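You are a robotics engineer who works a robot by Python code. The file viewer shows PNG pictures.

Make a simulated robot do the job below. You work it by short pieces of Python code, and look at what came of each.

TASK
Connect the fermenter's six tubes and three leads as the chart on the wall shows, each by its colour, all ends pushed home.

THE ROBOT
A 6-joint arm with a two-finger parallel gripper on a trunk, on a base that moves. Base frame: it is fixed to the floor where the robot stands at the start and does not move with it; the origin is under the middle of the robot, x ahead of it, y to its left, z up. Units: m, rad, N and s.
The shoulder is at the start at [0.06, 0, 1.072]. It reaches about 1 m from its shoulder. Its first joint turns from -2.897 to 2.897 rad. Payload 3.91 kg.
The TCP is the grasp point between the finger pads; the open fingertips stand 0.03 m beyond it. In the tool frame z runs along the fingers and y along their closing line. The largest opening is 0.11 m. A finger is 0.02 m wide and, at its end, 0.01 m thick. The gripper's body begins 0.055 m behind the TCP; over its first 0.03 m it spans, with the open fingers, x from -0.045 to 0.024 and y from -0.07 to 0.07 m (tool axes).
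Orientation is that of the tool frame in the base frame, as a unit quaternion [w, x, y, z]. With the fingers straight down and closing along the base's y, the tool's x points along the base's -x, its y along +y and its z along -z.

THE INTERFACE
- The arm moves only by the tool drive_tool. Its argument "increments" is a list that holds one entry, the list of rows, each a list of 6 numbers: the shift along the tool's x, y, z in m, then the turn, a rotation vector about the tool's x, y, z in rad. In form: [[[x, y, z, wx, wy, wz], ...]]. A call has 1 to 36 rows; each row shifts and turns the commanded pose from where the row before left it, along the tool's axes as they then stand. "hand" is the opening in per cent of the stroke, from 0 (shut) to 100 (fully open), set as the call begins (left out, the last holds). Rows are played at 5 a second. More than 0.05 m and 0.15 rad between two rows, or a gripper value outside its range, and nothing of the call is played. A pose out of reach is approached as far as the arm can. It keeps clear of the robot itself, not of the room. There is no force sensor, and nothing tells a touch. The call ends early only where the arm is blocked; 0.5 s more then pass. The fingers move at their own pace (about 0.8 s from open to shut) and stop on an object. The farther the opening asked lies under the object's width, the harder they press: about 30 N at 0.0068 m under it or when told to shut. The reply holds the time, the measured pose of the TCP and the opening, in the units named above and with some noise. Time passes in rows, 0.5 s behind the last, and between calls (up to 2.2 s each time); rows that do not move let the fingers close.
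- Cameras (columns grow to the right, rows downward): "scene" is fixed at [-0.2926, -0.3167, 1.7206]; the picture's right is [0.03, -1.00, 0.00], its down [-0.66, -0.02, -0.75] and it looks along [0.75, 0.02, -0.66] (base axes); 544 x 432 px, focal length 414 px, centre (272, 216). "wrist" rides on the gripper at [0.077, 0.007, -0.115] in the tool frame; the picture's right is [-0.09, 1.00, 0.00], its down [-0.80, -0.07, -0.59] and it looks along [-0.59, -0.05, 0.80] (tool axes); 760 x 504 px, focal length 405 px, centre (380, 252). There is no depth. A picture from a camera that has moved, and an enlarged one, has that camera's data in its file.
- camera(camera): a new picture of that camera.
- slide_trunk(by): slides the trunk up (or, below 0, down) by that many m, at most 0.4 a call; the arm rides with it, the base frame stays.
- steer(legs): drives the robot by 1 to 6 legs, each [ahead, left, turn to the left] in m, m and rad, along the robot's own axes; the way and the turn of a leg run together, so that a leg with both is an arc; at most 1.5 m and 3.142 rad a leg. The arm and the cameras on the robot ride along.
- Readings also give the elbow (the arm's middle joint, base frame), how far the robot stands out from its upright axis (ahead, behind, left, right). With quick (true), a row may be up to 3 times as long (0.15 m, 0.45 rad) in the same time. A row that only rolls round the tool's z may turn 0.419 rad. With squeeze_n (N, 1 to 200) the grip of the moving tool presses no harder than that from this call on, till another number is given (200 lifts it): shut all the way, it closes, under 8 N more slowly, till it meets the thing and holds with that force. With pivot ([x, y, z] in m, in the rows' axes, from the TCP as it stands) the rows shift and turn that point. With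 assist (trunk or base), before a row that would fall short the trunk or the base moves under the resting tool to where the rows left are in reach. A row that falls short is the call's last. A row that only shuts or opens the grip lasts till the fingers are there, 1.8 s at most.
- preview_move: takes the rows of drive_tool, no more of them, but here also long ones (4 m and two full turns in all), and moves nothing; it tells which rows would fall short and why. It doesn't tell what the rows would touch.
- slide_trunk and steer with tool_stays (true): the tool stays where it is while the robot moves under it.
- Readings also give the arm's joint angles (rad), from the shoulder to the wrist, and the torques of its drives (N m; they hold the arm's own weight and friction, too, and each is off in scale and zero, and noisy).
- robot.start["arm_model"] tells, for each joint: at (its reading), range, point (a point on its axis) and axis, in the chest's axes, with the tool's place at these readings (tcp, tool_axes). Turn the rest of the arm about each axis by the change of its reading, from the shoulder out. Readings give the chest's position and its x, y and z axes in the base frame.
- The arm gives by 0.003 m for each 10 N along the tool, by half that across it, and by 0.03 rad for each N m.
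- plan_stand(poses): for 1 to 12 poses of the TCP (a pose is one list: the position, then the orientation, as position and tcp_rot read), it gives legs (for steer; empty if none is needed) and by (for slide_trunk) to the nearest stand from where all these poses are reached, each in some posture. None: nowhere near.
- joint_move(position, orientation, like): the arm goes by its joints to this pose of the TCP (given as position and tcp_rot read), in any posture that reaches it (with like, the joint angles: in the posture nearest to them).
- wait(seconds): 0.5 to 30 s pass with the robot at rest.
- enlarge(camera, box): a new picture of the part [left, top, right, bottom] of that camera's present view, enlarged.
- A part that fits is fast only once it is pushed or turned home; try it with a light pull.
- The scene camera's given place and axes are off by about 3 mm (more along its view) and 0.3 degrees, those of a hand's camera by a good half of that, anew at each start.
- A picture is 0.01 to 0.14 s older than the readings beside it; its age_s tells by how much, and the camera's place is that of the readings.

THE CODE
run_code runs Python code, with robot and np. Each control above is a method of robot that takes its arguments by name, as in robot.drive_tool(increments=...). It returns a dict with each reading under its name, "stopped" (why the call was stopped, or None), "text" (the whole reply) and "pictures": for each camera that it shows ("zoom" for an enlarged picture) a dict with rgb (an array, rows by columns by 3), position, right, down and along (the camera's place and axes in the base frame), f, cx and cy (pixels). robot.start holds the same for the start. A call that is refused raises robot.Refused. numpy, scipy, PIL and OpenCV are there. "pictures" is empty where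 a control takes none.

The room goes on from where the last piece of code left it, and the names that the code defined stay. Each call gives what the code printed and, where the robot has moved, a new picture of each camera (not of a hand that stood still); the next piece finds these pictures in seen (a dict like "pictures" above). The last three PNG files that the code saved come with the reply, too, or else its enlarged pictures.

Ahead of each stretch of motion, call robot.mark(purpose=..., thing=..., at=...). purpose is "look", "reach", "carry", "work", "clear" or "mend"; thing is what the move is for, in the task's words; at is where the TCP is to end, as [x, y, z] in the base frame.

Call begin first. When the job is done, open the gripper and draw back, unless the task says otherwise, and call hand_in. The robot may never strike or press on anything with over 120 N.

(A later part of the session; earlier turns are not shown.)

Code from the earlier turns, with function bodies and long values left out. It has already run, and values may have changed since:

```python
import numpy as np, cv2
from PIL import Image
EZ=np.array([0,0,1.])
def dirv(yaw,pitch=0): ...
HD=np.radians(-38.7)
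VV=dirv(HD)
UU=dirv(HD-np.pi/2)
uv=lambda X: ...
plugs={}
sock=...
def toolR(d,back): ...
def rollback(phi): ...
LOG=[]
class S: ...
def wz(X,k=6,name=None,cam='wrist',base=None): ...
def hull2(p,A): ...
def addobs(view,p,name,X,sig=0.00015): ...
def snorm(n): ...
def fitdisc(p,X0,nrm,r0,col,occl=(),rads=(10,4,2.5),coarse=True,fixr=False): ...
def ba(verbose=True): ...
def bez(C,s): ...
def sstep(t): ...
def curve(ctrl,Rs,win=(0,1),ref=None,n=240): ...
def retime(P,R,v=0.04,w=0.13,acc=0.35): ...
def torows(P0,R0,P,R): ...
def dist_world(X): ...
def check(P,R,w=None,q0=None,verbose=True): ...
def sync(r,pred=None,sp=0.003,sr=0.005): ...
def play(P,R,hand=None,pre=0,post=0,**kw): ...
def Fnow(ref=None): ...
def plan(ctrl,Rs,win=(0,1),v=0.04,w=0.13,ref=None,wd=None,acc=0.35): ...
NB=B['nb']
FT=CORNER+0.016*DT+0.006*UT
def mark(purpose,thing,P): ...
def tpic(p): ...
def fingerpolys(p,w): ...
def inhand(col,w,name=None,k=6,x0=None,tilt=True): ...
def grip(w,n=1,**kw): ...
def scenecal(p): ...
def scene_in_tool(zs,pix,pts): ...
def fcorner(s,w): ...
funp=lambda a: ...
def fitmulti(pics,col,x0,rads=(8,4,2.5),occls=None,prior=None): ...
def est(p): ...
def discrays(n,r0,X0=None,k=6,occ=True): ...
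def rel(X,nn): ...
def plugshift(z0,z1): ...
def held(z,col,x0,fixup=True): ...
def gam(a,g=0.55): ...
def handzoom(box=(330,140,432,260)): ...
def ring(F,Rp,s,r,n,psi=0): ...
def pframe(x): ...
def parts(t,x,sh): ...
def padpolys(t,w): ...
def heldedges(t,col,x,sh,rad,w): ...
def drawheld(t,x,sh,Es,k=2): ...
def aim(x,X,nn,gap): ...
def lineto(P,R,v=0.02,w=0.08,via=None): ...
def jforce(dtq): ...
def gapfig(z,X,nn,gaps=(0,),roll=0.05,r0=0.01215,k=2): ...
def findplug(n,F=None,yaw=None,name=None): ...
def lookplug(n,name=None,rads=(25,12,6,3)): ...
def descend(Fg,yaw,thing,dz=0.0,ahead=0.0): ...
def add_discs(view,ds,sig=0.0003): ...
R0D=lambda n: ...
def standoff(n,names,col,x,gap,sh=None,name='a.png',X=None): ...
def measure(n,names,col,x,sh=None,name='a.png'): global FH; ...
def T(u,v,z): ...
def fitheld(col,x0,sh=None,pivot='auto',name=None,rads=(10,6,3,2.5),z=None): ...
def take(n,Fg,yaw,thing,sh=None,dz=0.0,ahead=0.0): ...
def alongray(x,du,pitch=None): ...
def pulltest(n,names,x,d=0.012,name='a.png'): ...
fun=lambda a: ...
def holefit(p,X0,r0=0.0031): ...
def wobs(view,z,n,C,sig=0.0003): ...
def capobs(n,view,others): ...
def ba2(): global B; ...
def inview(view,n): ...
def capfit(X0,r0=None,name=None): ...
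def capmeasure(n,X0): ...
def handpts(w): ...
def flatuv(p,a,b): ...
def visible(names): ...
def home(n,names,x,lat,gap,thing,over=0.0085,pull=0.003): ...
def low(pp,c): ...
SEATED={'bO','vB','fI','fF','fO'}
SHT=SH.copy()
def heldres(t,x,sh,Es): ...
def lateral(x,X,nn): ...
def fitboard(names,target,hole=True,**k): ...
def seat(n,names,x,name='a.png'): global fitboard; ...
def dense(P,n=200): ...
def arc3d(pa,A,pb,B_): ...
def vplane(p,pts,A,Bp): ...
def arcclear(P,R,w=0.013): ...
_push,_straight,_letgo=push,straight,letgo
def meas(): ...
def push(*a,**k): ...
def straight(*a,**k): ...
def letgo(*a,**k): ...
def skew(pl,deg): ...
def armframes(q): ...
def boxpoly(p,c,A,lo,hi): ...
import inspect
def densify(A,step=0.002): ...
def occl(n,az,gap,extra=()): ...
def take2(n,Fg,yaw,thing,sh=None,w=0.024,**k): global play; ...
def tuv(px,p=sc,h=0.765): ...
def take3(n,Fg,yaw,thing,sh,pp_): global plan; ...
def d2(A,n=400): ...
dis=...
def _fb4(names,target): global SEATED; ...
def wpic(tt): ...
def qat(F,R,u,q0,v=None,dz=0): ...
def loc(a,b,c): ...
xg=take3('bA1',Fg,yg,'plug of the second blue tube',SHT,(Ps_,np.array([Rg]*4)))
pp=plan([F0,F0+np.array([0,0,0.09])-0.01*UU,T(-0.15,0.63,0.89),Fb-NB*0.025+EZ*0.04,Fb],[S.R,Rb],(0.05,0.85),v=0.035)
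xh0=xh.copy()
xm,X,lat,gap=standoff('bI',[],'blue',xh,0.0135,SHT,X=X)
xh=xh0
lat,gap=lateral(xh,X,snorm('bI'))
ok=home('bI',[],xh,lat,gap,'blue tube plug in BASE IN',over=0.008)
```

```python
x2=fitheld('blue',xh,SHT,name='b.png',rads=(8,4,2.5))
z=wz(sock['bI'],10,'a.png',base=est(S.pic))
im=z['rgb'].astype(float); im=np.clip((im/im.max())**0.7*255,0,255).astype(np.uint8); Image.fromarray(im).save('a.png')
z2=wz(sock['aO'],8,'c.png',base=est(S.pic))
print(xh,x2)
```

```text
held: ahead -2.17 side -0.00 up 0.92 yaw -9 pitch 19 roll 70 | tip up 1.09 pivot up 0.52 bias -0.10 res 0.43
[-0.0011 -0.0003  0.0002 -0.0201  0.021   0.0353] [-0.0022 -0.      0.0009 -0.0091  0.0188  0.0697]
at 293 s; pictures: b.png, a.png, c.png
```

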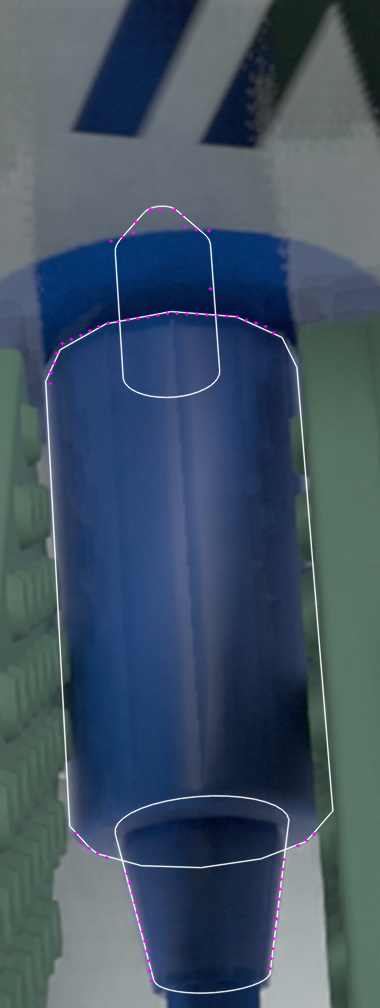

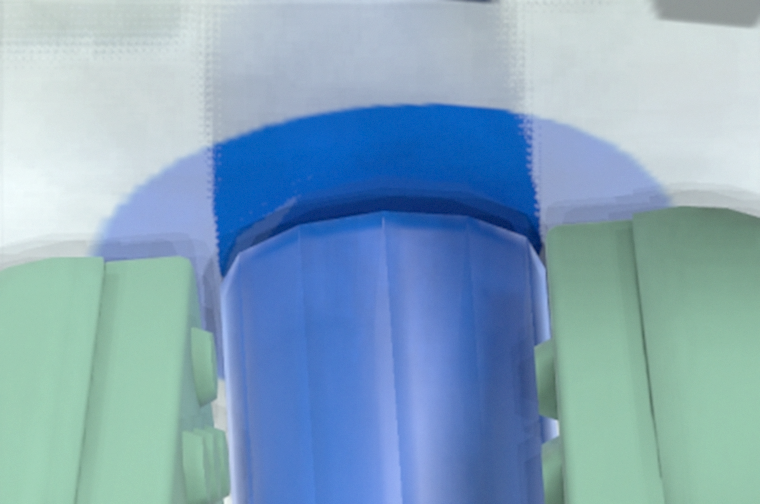

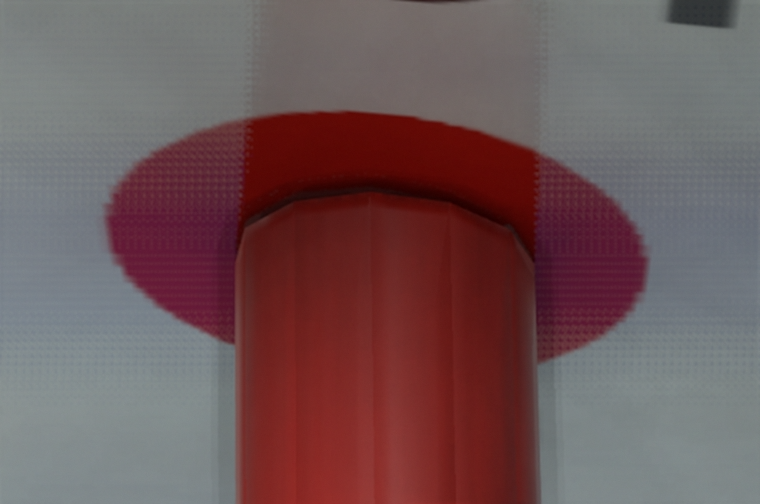

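```python
ims=[]
for n in ('aO','bI','bO','fI','fO'):
    z=wz(sock[n],12,base=est(S.pic)); p=est(z)
    im=z['rgb'].astype(float); im=np.clip((im/im.max())**0.7*255,0,255).astype(np.uint8).copy()
    ims.append(im[60:330,80:680])
ims.append(np.zeros_like(ims[0]))
Image.fromarray(np.vstack([np.hstack(ims[i:i+2]) for i in (0,2,4)])).save('a.png')
for l in LOG[-3:]: print(l['time'],l['position'],l['joint torques'],l['width'])
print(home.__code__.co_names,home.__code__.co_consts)
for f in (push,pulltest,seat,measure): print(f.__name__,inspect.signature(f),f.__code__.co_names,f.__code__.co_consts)
```

```text
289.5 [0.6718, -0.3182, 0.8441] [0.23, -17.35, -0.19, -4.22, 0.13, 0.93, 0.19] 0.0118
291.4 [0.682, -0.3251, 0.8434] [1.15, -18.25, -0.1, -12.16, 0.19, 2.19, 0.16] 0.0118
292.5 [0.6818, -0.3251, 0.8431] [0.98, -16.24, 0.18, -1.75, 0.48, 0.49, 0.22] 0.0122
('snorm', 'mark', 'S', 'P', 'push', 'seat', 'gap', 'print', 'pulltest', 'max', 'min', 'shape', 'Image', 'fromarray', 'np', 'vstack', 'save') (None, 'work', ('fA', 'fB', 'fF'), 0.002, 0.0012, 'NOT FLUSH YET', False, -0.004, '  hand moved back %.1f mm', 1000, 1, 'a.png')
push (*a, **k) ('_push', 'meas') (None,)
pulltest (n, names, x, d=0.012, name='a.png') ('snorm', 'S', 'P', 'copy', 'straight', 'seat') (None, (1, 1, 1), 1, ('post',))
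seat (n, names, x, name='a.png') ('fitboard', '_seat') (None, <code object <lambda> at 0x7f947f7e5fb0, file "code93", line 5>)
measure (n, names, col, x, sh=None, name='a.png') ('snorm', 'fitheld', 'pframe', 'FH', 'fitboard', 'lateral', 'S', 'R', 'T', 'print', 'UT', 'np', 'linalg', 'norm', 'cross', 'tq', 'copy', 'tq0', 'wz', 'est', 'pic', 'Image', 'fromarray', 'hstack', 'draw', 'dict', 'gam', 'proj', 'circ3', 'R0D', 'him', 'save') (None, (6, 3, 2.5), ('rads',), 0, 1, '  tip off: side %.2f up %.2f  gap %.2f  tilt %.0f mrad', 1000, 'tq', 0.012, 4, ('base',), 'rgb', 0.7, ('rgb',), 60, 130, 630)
at 293 s; pictures: a.png
```

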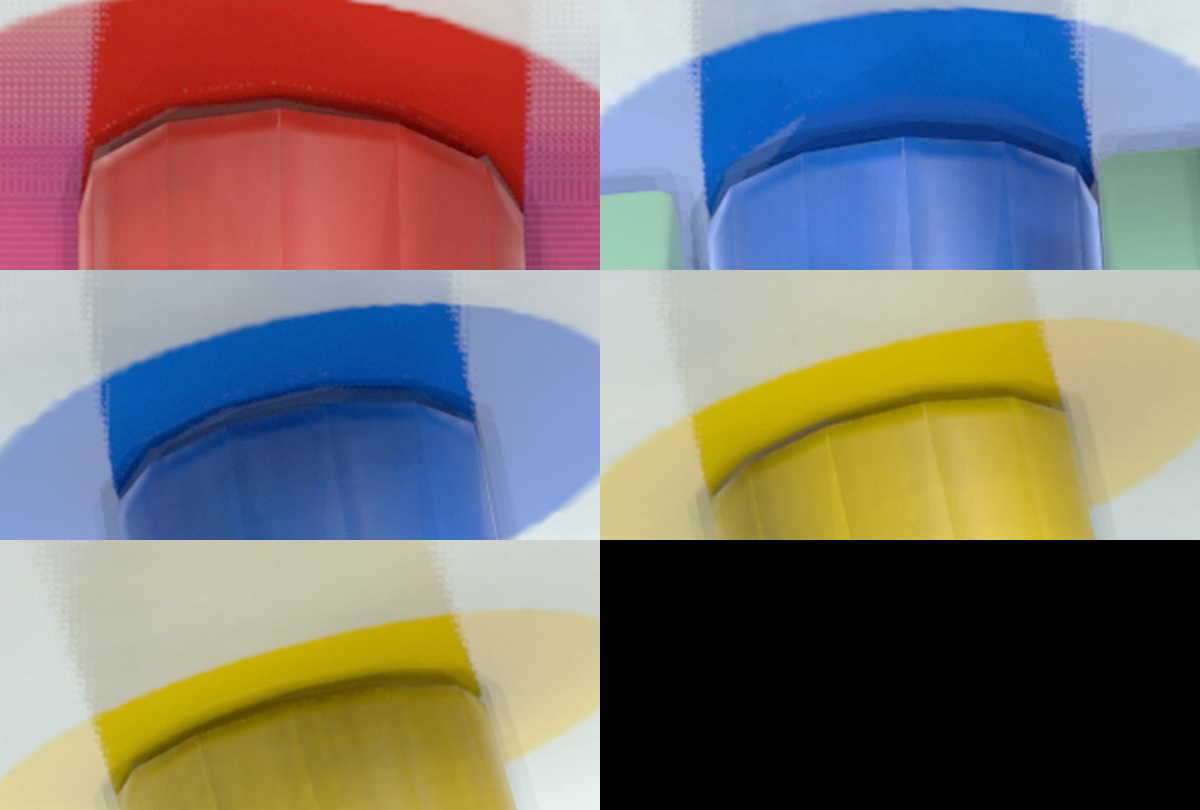

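```python
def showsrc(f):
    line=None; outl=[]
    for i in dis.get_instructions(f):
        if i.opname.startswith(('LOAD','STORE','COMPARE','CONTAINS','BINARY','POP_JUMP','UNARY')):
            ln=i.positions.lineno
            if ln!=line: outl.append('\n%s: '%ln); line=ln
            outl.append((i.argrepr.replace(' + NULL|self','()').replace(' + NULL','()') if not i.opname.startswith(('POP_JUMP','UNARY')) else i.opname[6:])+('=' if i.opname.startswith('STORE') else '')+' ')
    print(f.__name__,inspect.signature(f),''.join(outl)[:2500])
for f in (home,push,_push,straight,pulltest): showsrc(f)
print(meas, S.P,S.Pm)
```

```text
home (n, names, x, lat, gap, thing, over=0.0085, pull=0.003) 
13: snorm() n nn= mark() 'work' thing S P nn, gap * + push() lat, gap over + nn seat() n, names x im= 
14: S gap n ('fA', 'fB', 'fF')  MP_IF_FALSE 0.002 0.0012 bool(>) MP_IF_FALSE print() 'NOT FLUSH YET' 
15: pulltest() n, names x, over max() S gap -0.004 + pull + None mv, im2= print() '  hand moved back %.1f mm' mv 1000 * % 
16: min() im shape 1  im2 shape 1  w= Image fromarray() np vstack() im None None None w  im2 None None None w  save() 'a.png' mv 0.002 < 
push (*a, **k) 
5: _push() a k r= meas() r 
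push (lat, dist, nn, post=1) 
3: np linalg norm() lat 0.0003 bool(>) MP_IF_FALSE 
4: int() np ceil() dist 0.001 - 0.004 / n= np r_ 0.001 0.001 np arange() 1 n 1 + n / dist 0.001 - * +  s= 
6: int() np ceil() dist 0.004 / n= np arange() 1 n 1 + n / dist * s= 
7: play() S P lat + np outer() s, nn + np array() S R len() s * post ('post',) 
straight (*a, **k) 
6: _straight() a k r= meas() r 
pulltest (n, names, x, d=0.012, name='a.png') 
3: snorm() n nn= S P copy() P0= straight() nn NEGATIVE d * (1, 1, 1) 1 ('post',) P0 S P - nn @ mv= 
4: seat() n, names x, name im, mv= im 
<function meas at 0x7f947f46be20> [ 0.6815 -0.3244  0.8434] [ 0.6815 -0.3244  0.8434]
at 293 s; pictures: none, as the robot has not moved
```

```python
nn=snorm('bI')
mark('work','blue tube plug in BASE IN: press it fully home',S.P+nn*0.001)
push(np.zeros(3),0.013,nn)
xs=xh.copy(); xs[0]-=0.00065
im=seat('bI',[],xs)
z=wz(sock['bI'],12,base=est(S.pic)); im=z['rgb'].astype(float); im=np.clip((im/im.max())**0.7*255,0,255).astype(np.uint8)
Image.fromarray(im).save('b.png')
x3=fitheld('blue',x2,SHT,rads=(8,4,2.5))
```

```text
t=293.6 w=0.0122 read-pred mm [-9.9  6.5  0.1] cam-pred [-9.9  6.4  1.5] rot mrad [ 9.6 16.6 -4.6] [ 8.1 16.1 -5.8] q [-0.29  0.73  1.96 -2.41  0.6  -0.78]
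  board ['aI', 'aO', 'bO', 'fI', 'fO'] shift [ 0.1 -0.7  0.1] rot [ 1.  0. -0.] rms 0.13
  unslipped gap 1.19 side 0.47 up 0.25 | force along 18.0 [15.  -9.9 -1.3]
  held: ahead -2.23 side 0.08 up 0.77 yaw -6 pitch 8 roll 57 | tip up 0.85 pivot up 0.60 bias -0.03 res 0.49
at 294 s; pictures: scene, wrist, a.png, b.png
```

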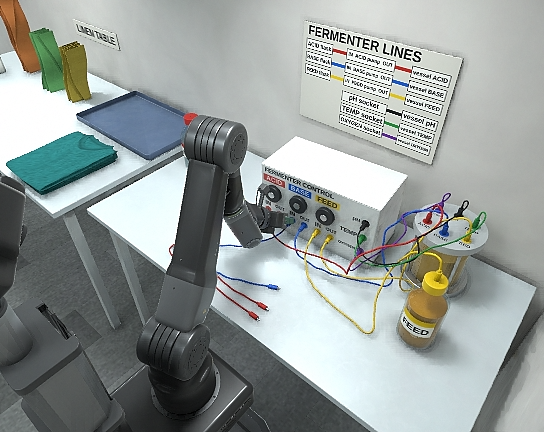

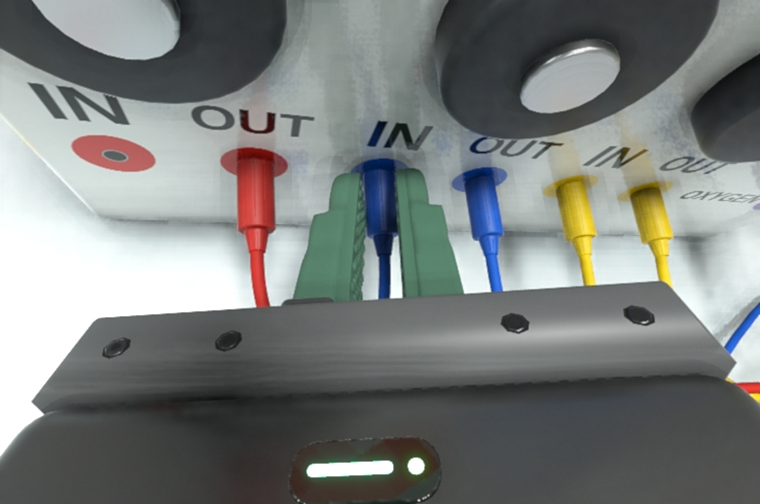

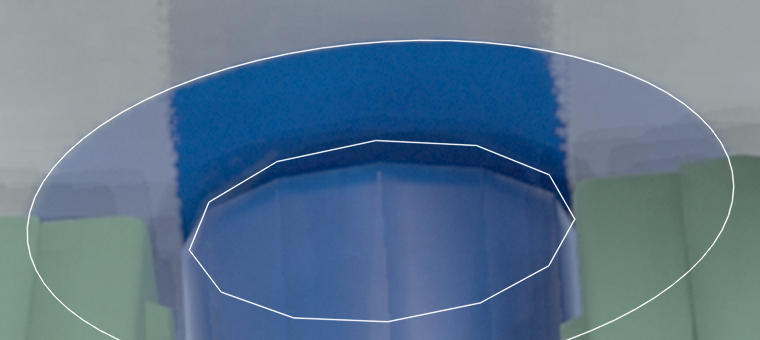

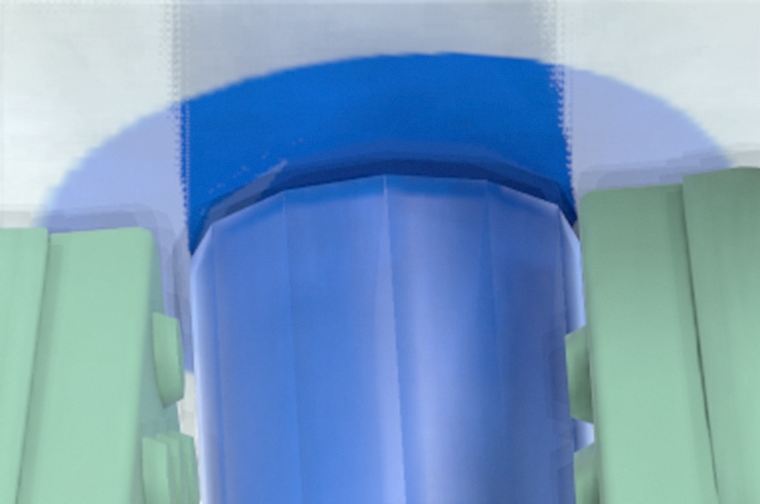

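```python
mark('work','blue tube plug in BASE IN: check it with a light pull',S.P)
mv,im2=pulltest('bI',[],xs,0.0093+0.0055,None)
print(mv)
z=wz(sock['bI'],12,base=est(S.pic)); im=z['rgb'].astype(float); im=np.clip((im/im.max())**0.7*255,0,255).astype(np.uint8)
Image.fromarray(im).save('b.png')
```

```text
t=294.7 w=0.0122 read-pred mm [11.5 -7.9 -1.2] cam-pred [ 9.4 -6.4 -0.3] rot mrad [-11.5 -22.4   7.4] [-11.1 -19.1   7.6] q [-0.29  0.73  1.98 -2.46  0.62 -0.74]
  board ['aI', 'aO', 'bI', 'bO', 'fI', 'fO'] shift [-1.   0.1 -0.1] rot [ 2. -1. -0.] rms 0.13
  unslipped gap 1.43 side 0.42 up 0.08 | force along -11.5 [-9.7  6.2 -0.8]
0.002141546049494215
at 295 s; pictures: scene, wrist, b.png
```

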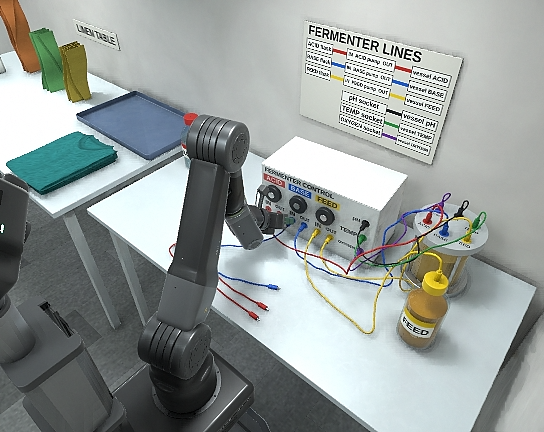

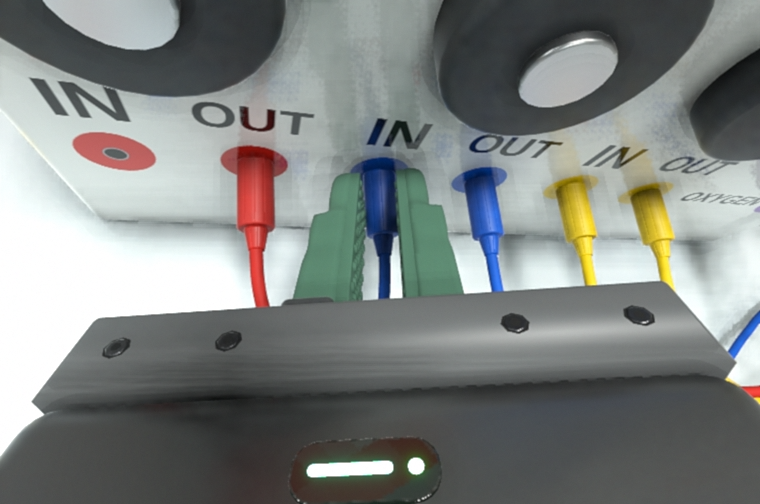

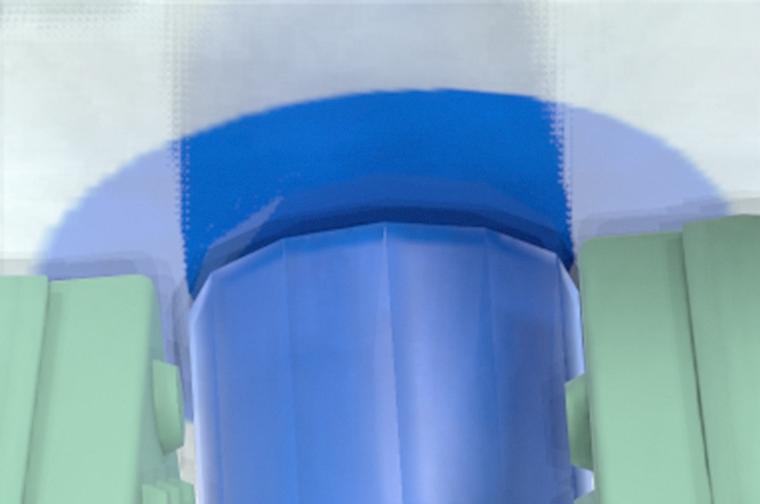

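```python
SEATED.add('bI')
letgo('blue tube plug in BASE IN',0.045)
for n in ('rA1','rA2'): findplug(n)
z=robot.enlarge(camera='scene',box=[145,205,305,332])['pictures']['zoom']; zs=z
Image.fromarray(cv2.resize(z['rgb'],None,fx=2,fy=2,interpolation=cv2.INTER_CUBIC)).save('a.png')
```

```text
t=296.4 w=0.0283 read-pred mm [-3.7  2.3  0.6] cam-pred [-3.2  2.2  0.9] rot mrad [-1.4  9.8 -2. ] [-2.  10.3  0.2] q [-0.35  0.63  2.08 -2.37  0.64 -0.78]
rA1 moved [-2.9 -1.8] -1.4 uv [-0.0329  0.4827] yaw -124.3 fit 0.11 0.25
rA2 moved [-0.3  0.3] -0.2 uv [-0.0299  0.4421] yaw -129.3 fit 0.10 0.16
at 296 s; pictures: scene, wrist, a.png
```

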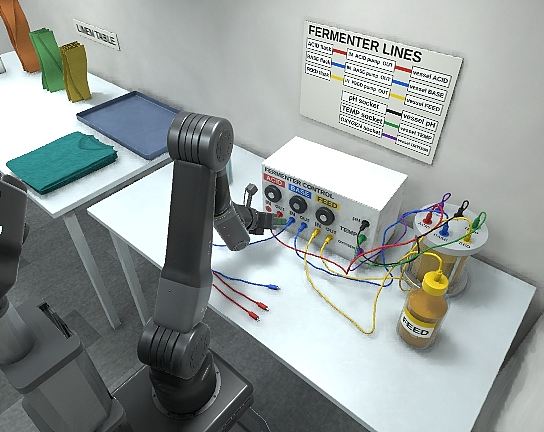

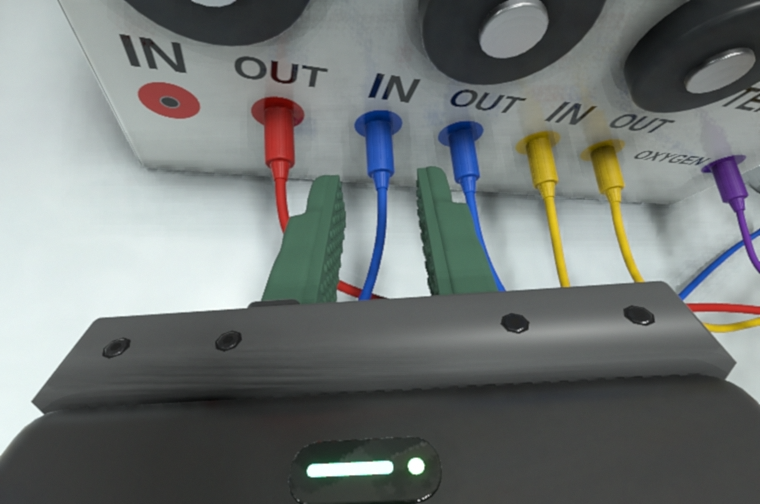

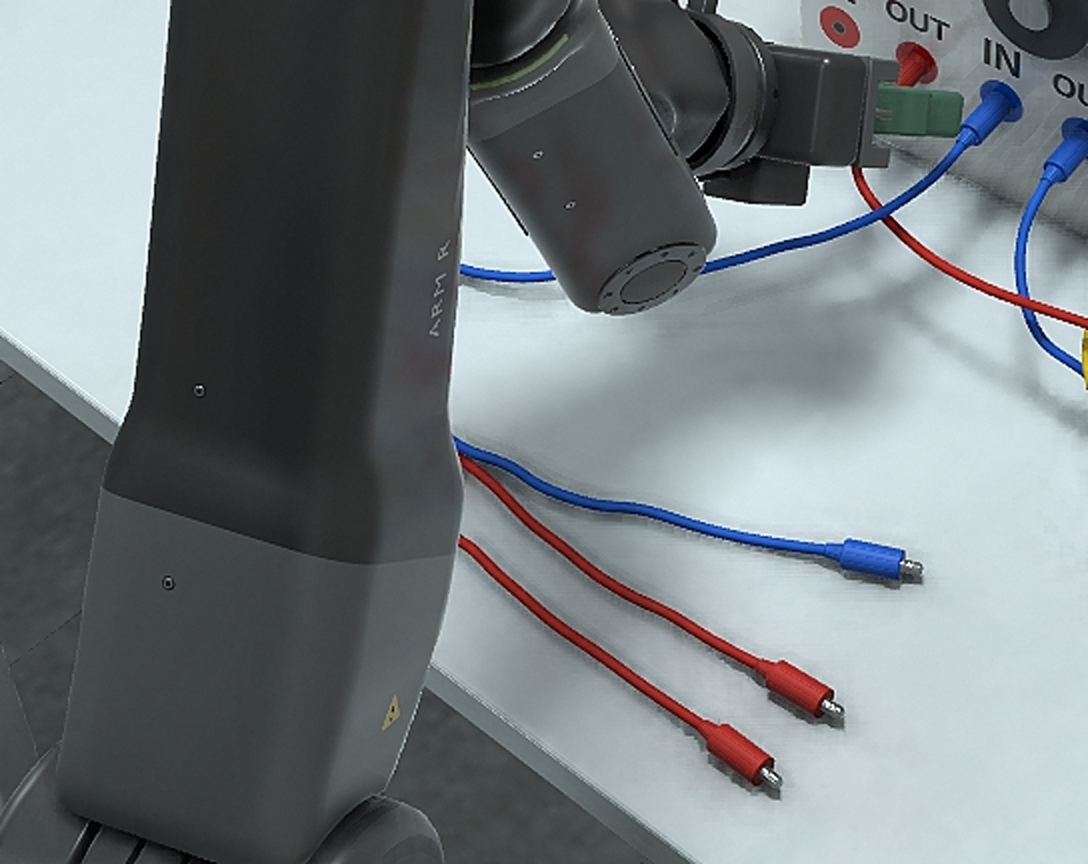

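```python
pl=plugs['rA2']; Rg=toolR(dirv(pl['yaw']),EZ); Fh=pl['F']+EZ*0.035
F0=Fnow(); print(uv(F0),F0)
pp=plan([F0,F0-S.R[:,2]*0.06,T(-0.09,0.55,0.91),Fh+np.array([0,0,0.05]),Fh],[S.R,Rg],(0.08,0.9),v=0.042)
low(pp,2); print({k:v for k,v in arcclear(*pp,0.028).items() if v[0]<60})
pp2=plan([F0,F0-S.R[:,2]*0.06,T(-0.09,0.55,0.91),Fh+np.array([0,0,0.05]),pl['F']],[S.R,Rg],(0.08,0.8),v=0.042)
```

```text
[-0.1739  0.7274] [ 0.6764 -0.319   0.85  ]
rows 17 q end [-0.84  0.7   2.22 -0.64  1.14 -0.16] margins [1.98 1.36 0.43 0.53 0.73 2.2 ] min|J6| 0.65 max step 0.19
  near: {'table': (35, 16, 'fing'), 'pumps': (40, 0, 'fing')}
[(((-0.17), (0.72)), (0.86)), (((-0.16), (0.67)), (0.87)), (((-0.14), (0.63)), (0.88)), (((-0.12), (0.6)), (0.88)), (((-0.1), (0.57)), (0.88)), (((-0.08), (0.53)), (0.87)), (((-0.06), (0.5)), (0.86)), (((-0.04), (0.46)), (0.83)), (((-0.03), (0.44)), (0.8))]
{'r': (15, 0, 'fing')}
rows 18 q end [-0.83  0.81  2.22 -0.68  1.04 -0.08] margins [2.02 1.25 0.43 0.54 0.68 2.2 ] min|J6| 0.66 max step 0.20
  near: {'table': (0, 17, 'fing'), 'pumps': (40, 0, 'fing')}
at 296 s; pictures: scene, wrist
```

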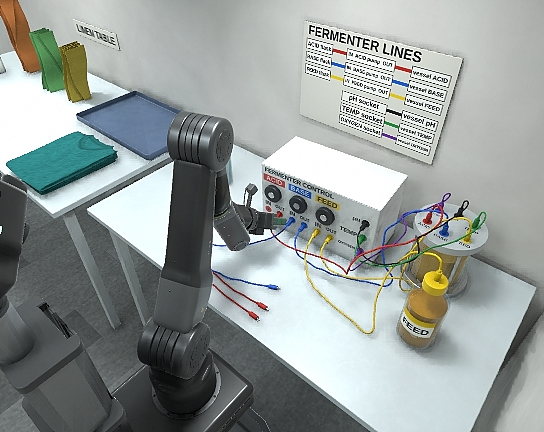

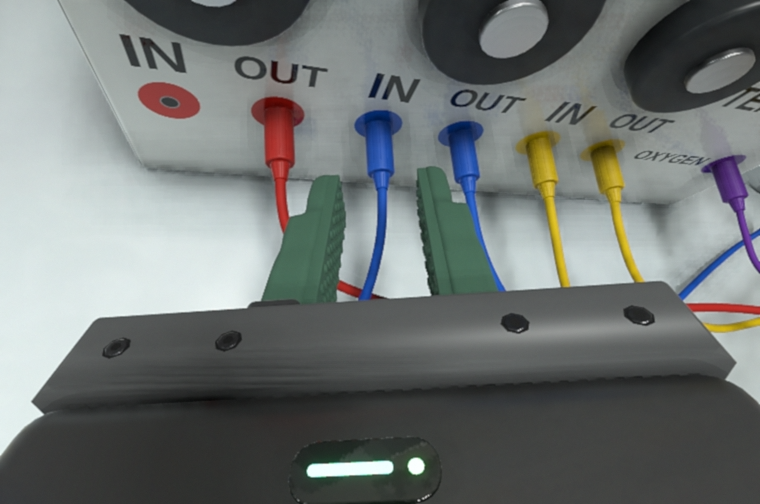

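```python
mark('reach','plug of the second red tube',pl['F']-Rg@FT)
r=play(*pp,hand=0.024)
Fg,yg=lookplug('rA2','a.png')
print(Fg,yg,uv(Fg),np.degrees(yg-HD))
```

```text
t=300.3 w=0.0240 read-pred mm [-1.   1.5 -2. ] cam-pred [ 0.3  2.7 -1.4] rot mrad [ 7.2 -3.5 -2.1] [ 6.4 -3.5 -2.8] q [-0.83  0.7   2.22 -0.64  1.13 -0.16]
rA2 wrist-scene [2.2 0.3] -0.5 fit 0.63 n 225 L,r [25.13  6.59]
[ 0.3659 -0.2528  0.7684] -2.26539994215429 [-0.0315  0.4437] -91.09785559462165
at 300 s; pictures: scene, wrist, a.png
```

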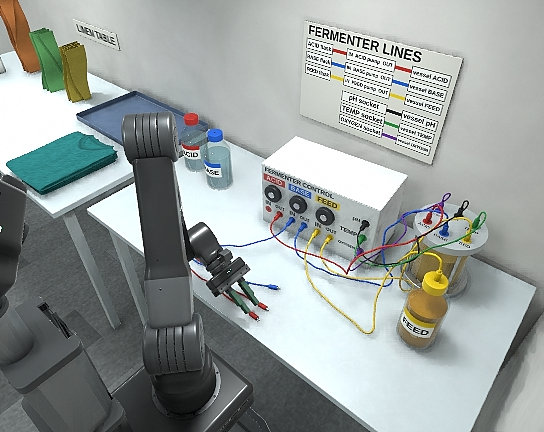

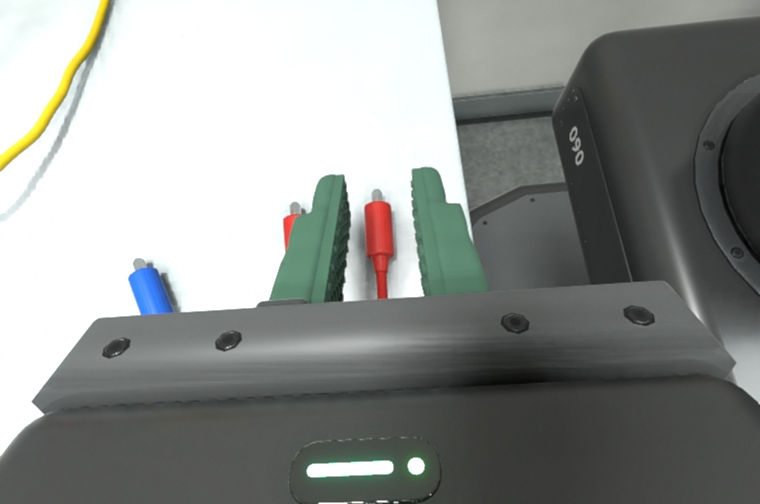

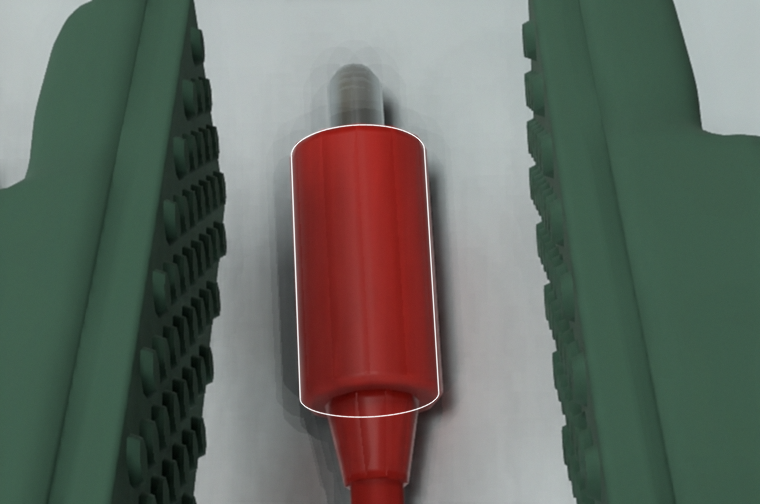

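```python
xg=take('rA2',Fg,yg,'plug of the second red tube',SHT)
print(xg)
Rb=toolR(NB,rollback(12)); Fb=sock['aI']-NB*0.05
F0=Fnow()
pp=plan([F0,F0+np.array([0,0,0.12])-0.02*UU,T(-0.17,0.55,0.93),Fb-NB*0.05+EZ*0.04,Fb],[S.R,Rb],(0.05,0.85),v=0.038)
low(pp,2); print({k:v for k,v in arcclear(*pp,0.013).items() if v[0]<60})
```

```text
rows 4 q end [-0.83  0.81  2.21 -0.68  1.05 -0.09] margins [2.02 1.25 0.43 2.19 0.89 2.85] min|J6| 1.05 max step 0.04
  near: {'table': (0, 3, 'fing')}
  t=301.5 w=0.0240 read-pred mm [ 1.2 -1.6  2.3] cam-pred [-0.9 -0.2  1.2] rot mrad [-6.3  3.9 -2.9] [-3.9  2.6 -2.8] q [-0.82  0.81  2.21 -0.68  1.05 -0.09]
  down at [ 0.366  -0.2534  0.7694] tq [ -0.07 -15.7   -0.18  -0.11   0.86   0.1 ]
  held: ahead -0.02 side 0.64 up -0.52 yaw -9 pitch 5 roll 215 | tip up -0.47 pivot up -0.64 bias -0.31 res 0.50
  t=302.5 w=0.0123 read-pred mm [ 0.9 -0.7  1.1] cam-pred [-1.1  0.6  0. ] rot mrad [-2.6  2.7 -3.5] [-2.1  1.8 -1.7] q [-0.82  0.81  2.21 -0.68  1.05 -0.09]
  held: ahead -0.36 side 0.08 up 0.47 yaw -7 pitch -3 roll 51 | tip up 0.44 pivot up 0.53 bias -0.17 res 0.26
[-0.0004  0.0001  0.0005 -0.0073 -0.003   0.0507]
rows 18 q end [-0.53  0.71  2.03 -2.32  0.67 -0.61] margins [1.83 1.29 0.34 0.55 0.78 2.34] min|J6| 0.67 max step 0.21
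  near: {'table': (14, 0, 'fing'), 'pumps': (47, 17, 'fing')}
[(((-0.03), (0.45)), (0.78)), (((-0.06), (0.46)), (0.83)), (((-0.09), (0.49)), (0.85)), (((-0.11), (0.51)), (0.87)), (((-0.14), (0.53)), (0.88)), (((-0.17), (0.57)), (0.88)), (((-0.2), (0.6)), (0.88)), (((-0.24), (0.66)), (0.86)), (((-0.26), (0.7)), (0.83))]
{'r': (27, 17, 'fing')}
at 303 s; pictures: scene, wrist, a.png
```

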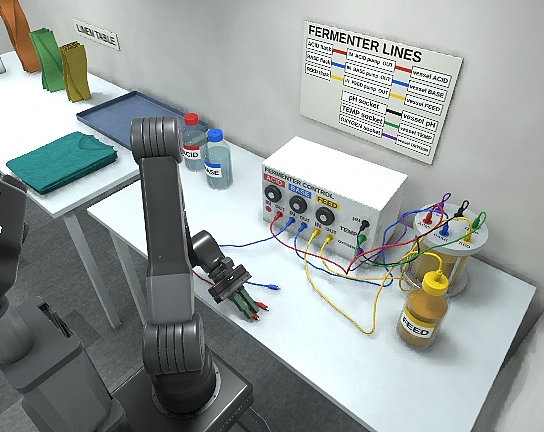

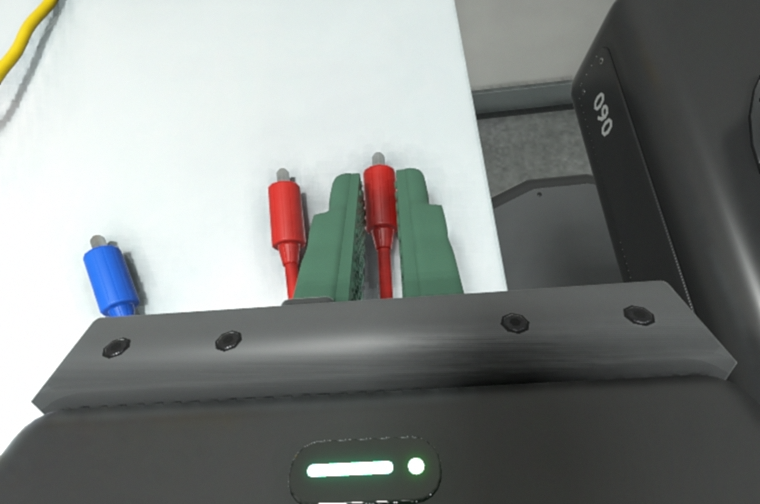

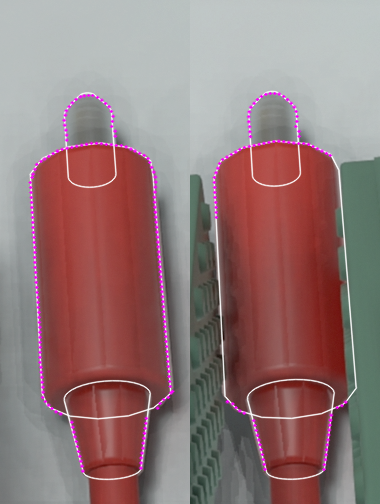

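```python
pp=plan([F0,F0+np.array([0,0,0.12])+0.02*VV,T(-0.09,0.62,0.96),Fb-NB*0.035+EZ*0.06+0.02*UU,Fb],[S.R,Rb],(0.05,0.92),v=0.04)
low(pp,2); ac={k:v for k,v in arcclear(*pp,0.013).items() if v[0]<60}; print(ac)
assert all(v[0]>10 for v in ac.values())
mark('carry','red tube plug to ACID IN',pp[0][-1])
r=play(*pp)
xh=fitheld('red',xg,SHT,name='b.png')
FH=pframe(xh)[0]
X,_=fitboard([],'aI'); print(X-sock['aI'])
```

```text
rows 17 q end [-0.53  0.71  2.03 -2.32  0.67 -0.61] margins [2.   1.29 0.41 0.55 0.78 2.26] min|J6| 0.64 max step 0.19
  near: {'table': (15, 0, 'fing'), 'pumps': (47, 16, 'fing')}
[(((-0.03), (0.45)), (0.78)), (((-0.05), (0.48)), (0.84)), (((-0.07), (0.52)), (0.87)), (((-0.09), (0.55)), (0.89)), (((-0.12), (0.58)), (0.9)), (((-0.15), (0.62)), (0.9)), (((-0.19), (0.65)), (0.89)), (((-0.24), (0.69)), (0.85)), (((-0.26), (0.71)), (0.83))]
{'r': (26, 15, 'fing')}
  t=306.3 w=0.0123 read-pred mm [ 0.8  0.5 -0.4] cam-pred [ 2.6  0.9 -1.7] rot mrad [-3.1  5.  -1.1] [-1.9  5.  -1.5] q [-0.53  0.71  2.03 -2.31  0.66 -0.62]
  held: ahead -0.24 side 0.18 up 0.33 yaw 3 pitch 0 roll 75 | tip up 0.33 pivot up 0.33 bias -0.23 res 0.32
  board ['aI', 'aO', 'bI', 'bO', 'fI'] shift [-0.5  0.5  0.4] rot [ 1. -1.  2.] rms 0.14
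  ring off side -0.01 up -0.45 r 3.59 n 60 res 0.02
[-0.0006  0.0004 -0.0001]
at 306 s; pictures: scene, wrist, b.png
```

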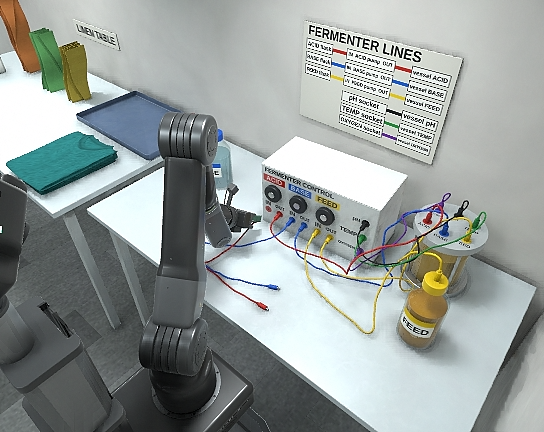

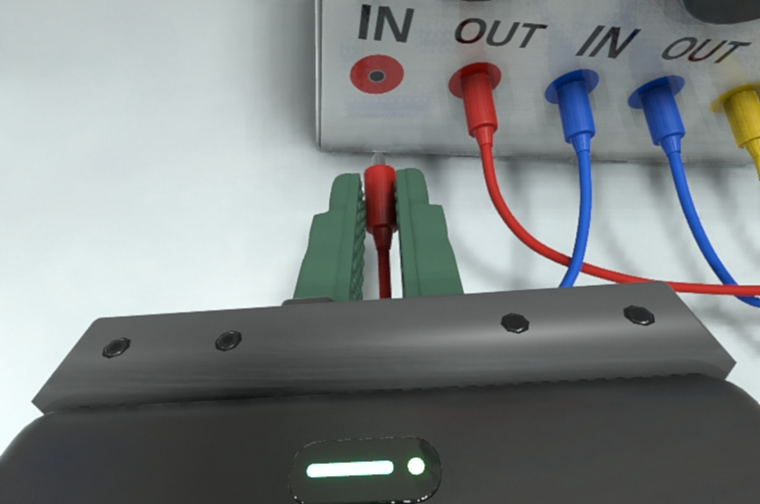

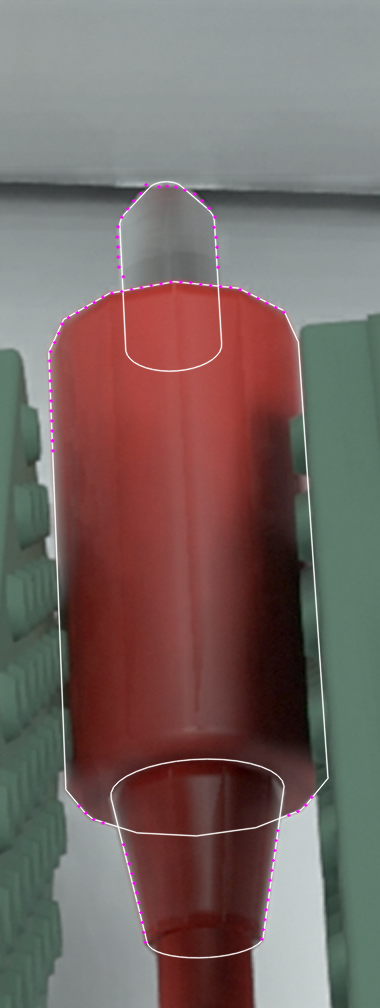

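```python
xh=alongray(xh,-0.0002); FH=pframe(xh)[0]; xh0=xh.copy()
xm,X,lat,gap=standoff('aI',[],'red',xh,0.0135,SHT,X=X)
print(xm,xh0,lat,gap)
```

```text
rows 4 q end [-0.49  0.74  1.94 -2.3   0.62 -0.67] margins [2.34 1.32 0.64 0.55 1.35 2.33] min|J6| 0.62 max step 0.03
  near: {'unit': (19, 3, 'fing'), 'pumps': (28, 3, 'fing')}
  t=307.7 w=0.0123 read-pred mm [-0.  -1.3  0. ] cam-pred [-1.6  0.2 -0.2] rot mrad [ 3.3 -5.5  6.2] [ 3.1 -5.1  4.3] q [-0.48  0.74  1.95 -2.34  0.61 -0.65]
  held: ahead -0.26 side 0.25 up 0.39 yaw 5 pitch -2 roll 52 | tip up 0.37 pivot up 0.44 bias -0.54 res 0.56
  board ['aI', 'aO', 'bI', 'bO'] shift [-0.3  0.3  0.5] rot [-1.  3. -2.] rms 0.14
  ring off side -0.04 up -0.63 r 3.58 n 47 res 0.02
  tip off: side -0.47 up -0.26  gap 14.10  tilt 1 mrad tq [  0.1  -18.08  -4.84   0.15   0.99   0.2 ]
[-0.0003  0.0002  0.0004  0.0045 -0.0022  0.0521] [-0.0001  0.0002  0.0001  0.003   0.0001  0.0748] [ 0.0002  0.0003 -0.0004] 0.014097542573941517
at 308 s; pictures: scene, wrist, a.png
```

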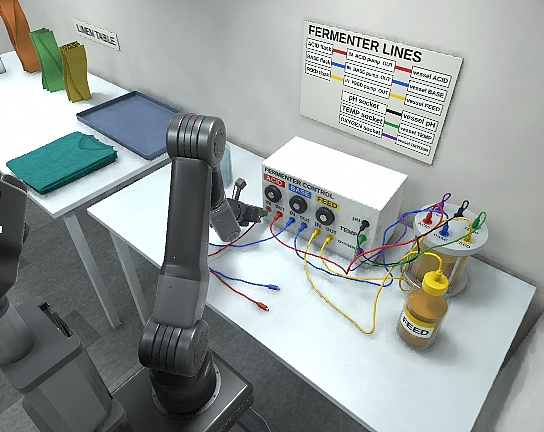

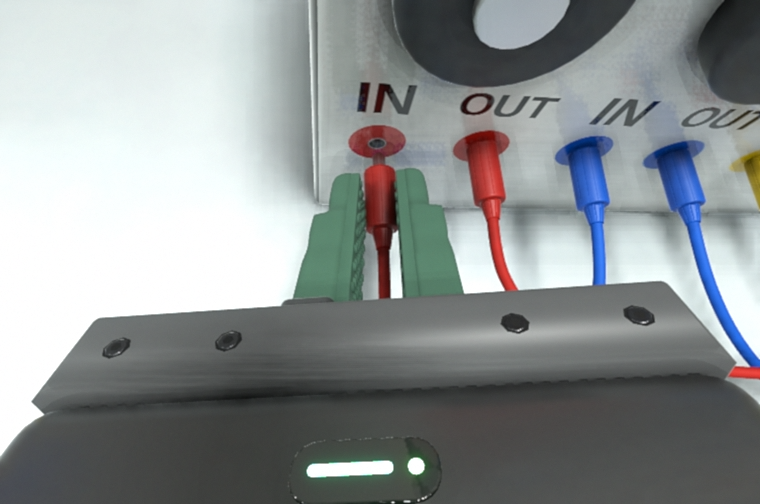

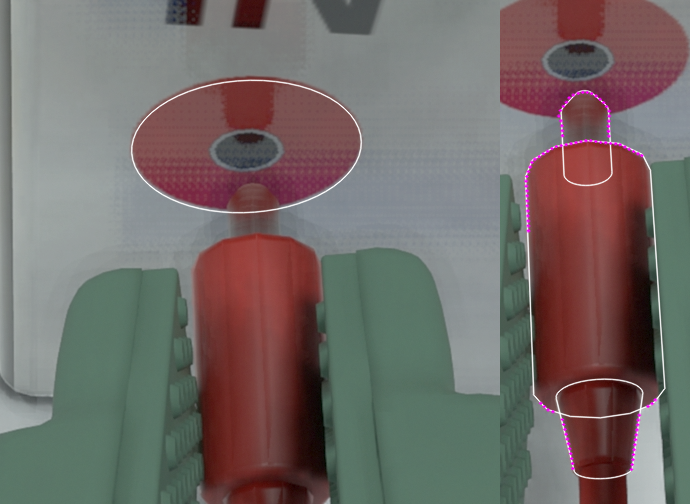

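```python
xh=xh0; lat,gap=lateral(xh,X,snorm('aI')); print(lat,gap)
ok=home('aI',[],xh,lat,gap,'red tube plug in ACID IN',over=0.008,pull=0.0035)
print(ok)
```

```text
[ 0.0002  0.0003 -0.0001] 0.013962826835908198
  t=309.4 w=0.0123 read-pred mm [-7.7  3.6  2.1] cam-pred [-8.2  4.   0.4] rot mrad [8.5 8.3 2.1] [ 8.9 10.4  2.6] q [-0.47  0.75  1.9  -2.3   0.57 -0.7 ]
  board ['aI', 'aO', 'bI', 'bO'] shift [-1.  -0.5  0.4] rot [ 1. -0.  0.] rms 0.14
  unslipped gap 0.86 side -0.14 up -0.22 | force along 18.6 [15.8 -9.8 -0.7]
  t=310.3 w=0.0123 read-pred mm [10.7 -7.2 -0.7] cam-pred [10.8 -6.  -2.2] rot mrad [ -7.4 -19.4   1.2] [ -8.8 -18.3  -0.7] q [-0.47  0.75  1.92 -2.34  0.6  -0.66]
  board ['aI', 'aO', 'bI', 'bO'] shift [-0.1 -0.6 -0.3] rot [ 2. -1.  0.] rms 0.13
  unslipped gap 1.00 side -0.15 up -0.19 | force along -3.0 [-2.7  1.5 -2.1]
  hand moved back -0.3 mm
True
at 310 s; pictures: scene, wrist, a.png
```

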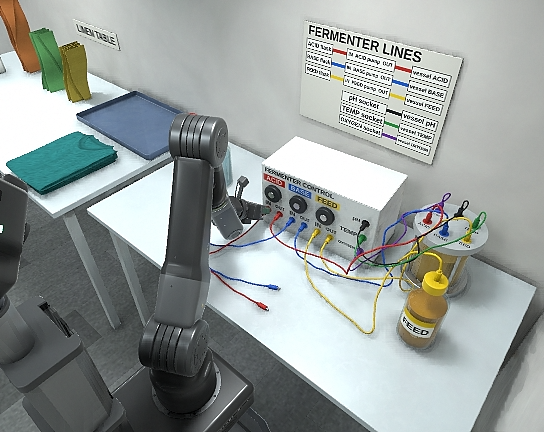

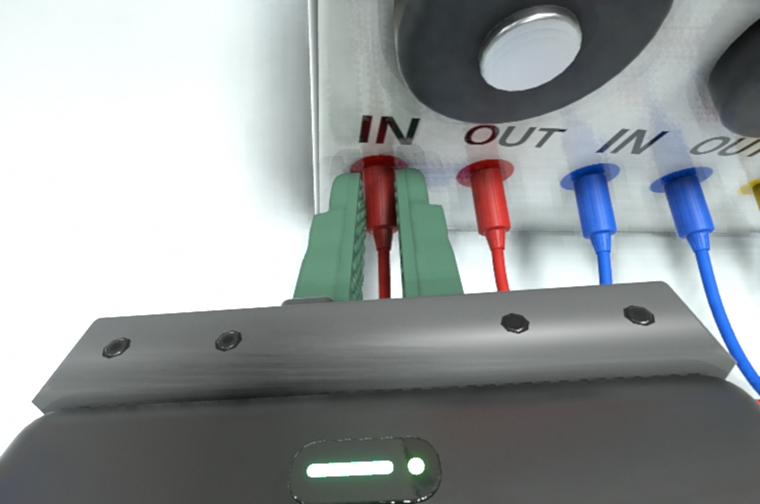

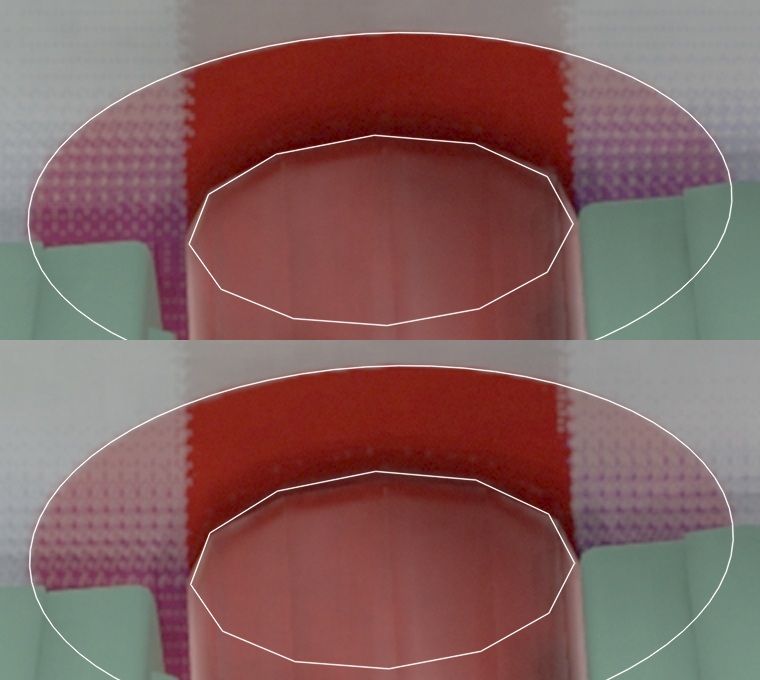

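```python
SEATED.add('aI')
ims=[]
for n in ('aO','bI','bO'):
    z=wz(sock[n],10,base=est(S.pic)); im=z['rgb'].astype(float); im=np.clip((im/im.max())**0.7*255,0,255).astype(np.uint8)
    ims.append(im[80:400,130:630])
Image.fromarray(np.hstack(ims)).save('b.png')
letgo('red tube plug in ACID IN',0.045)
z=robot.enlarge(camera='scene',box=[145,205,305,332])['pictures']['zoom']; zs=z
Image.fromarray(cv2.resize(z['rgb'],None,fx=2,fy=2,interpolation=cv2.INTER_CUBIC)).save('a.png')
```

```text
t=312.0 w=0.0282 read-pred mm [-2.5  1.7 -0.4] cam-pred [-2.9  3.9  0.4] rot mrad [-1.1 10.1 -0.8] [-1.4  9.7  0.6] q [-0.53  0.65  2.01 -2.24  0.62 -0.71]
at 312 s; pictures: scene, wrist, b.png, a.png
```

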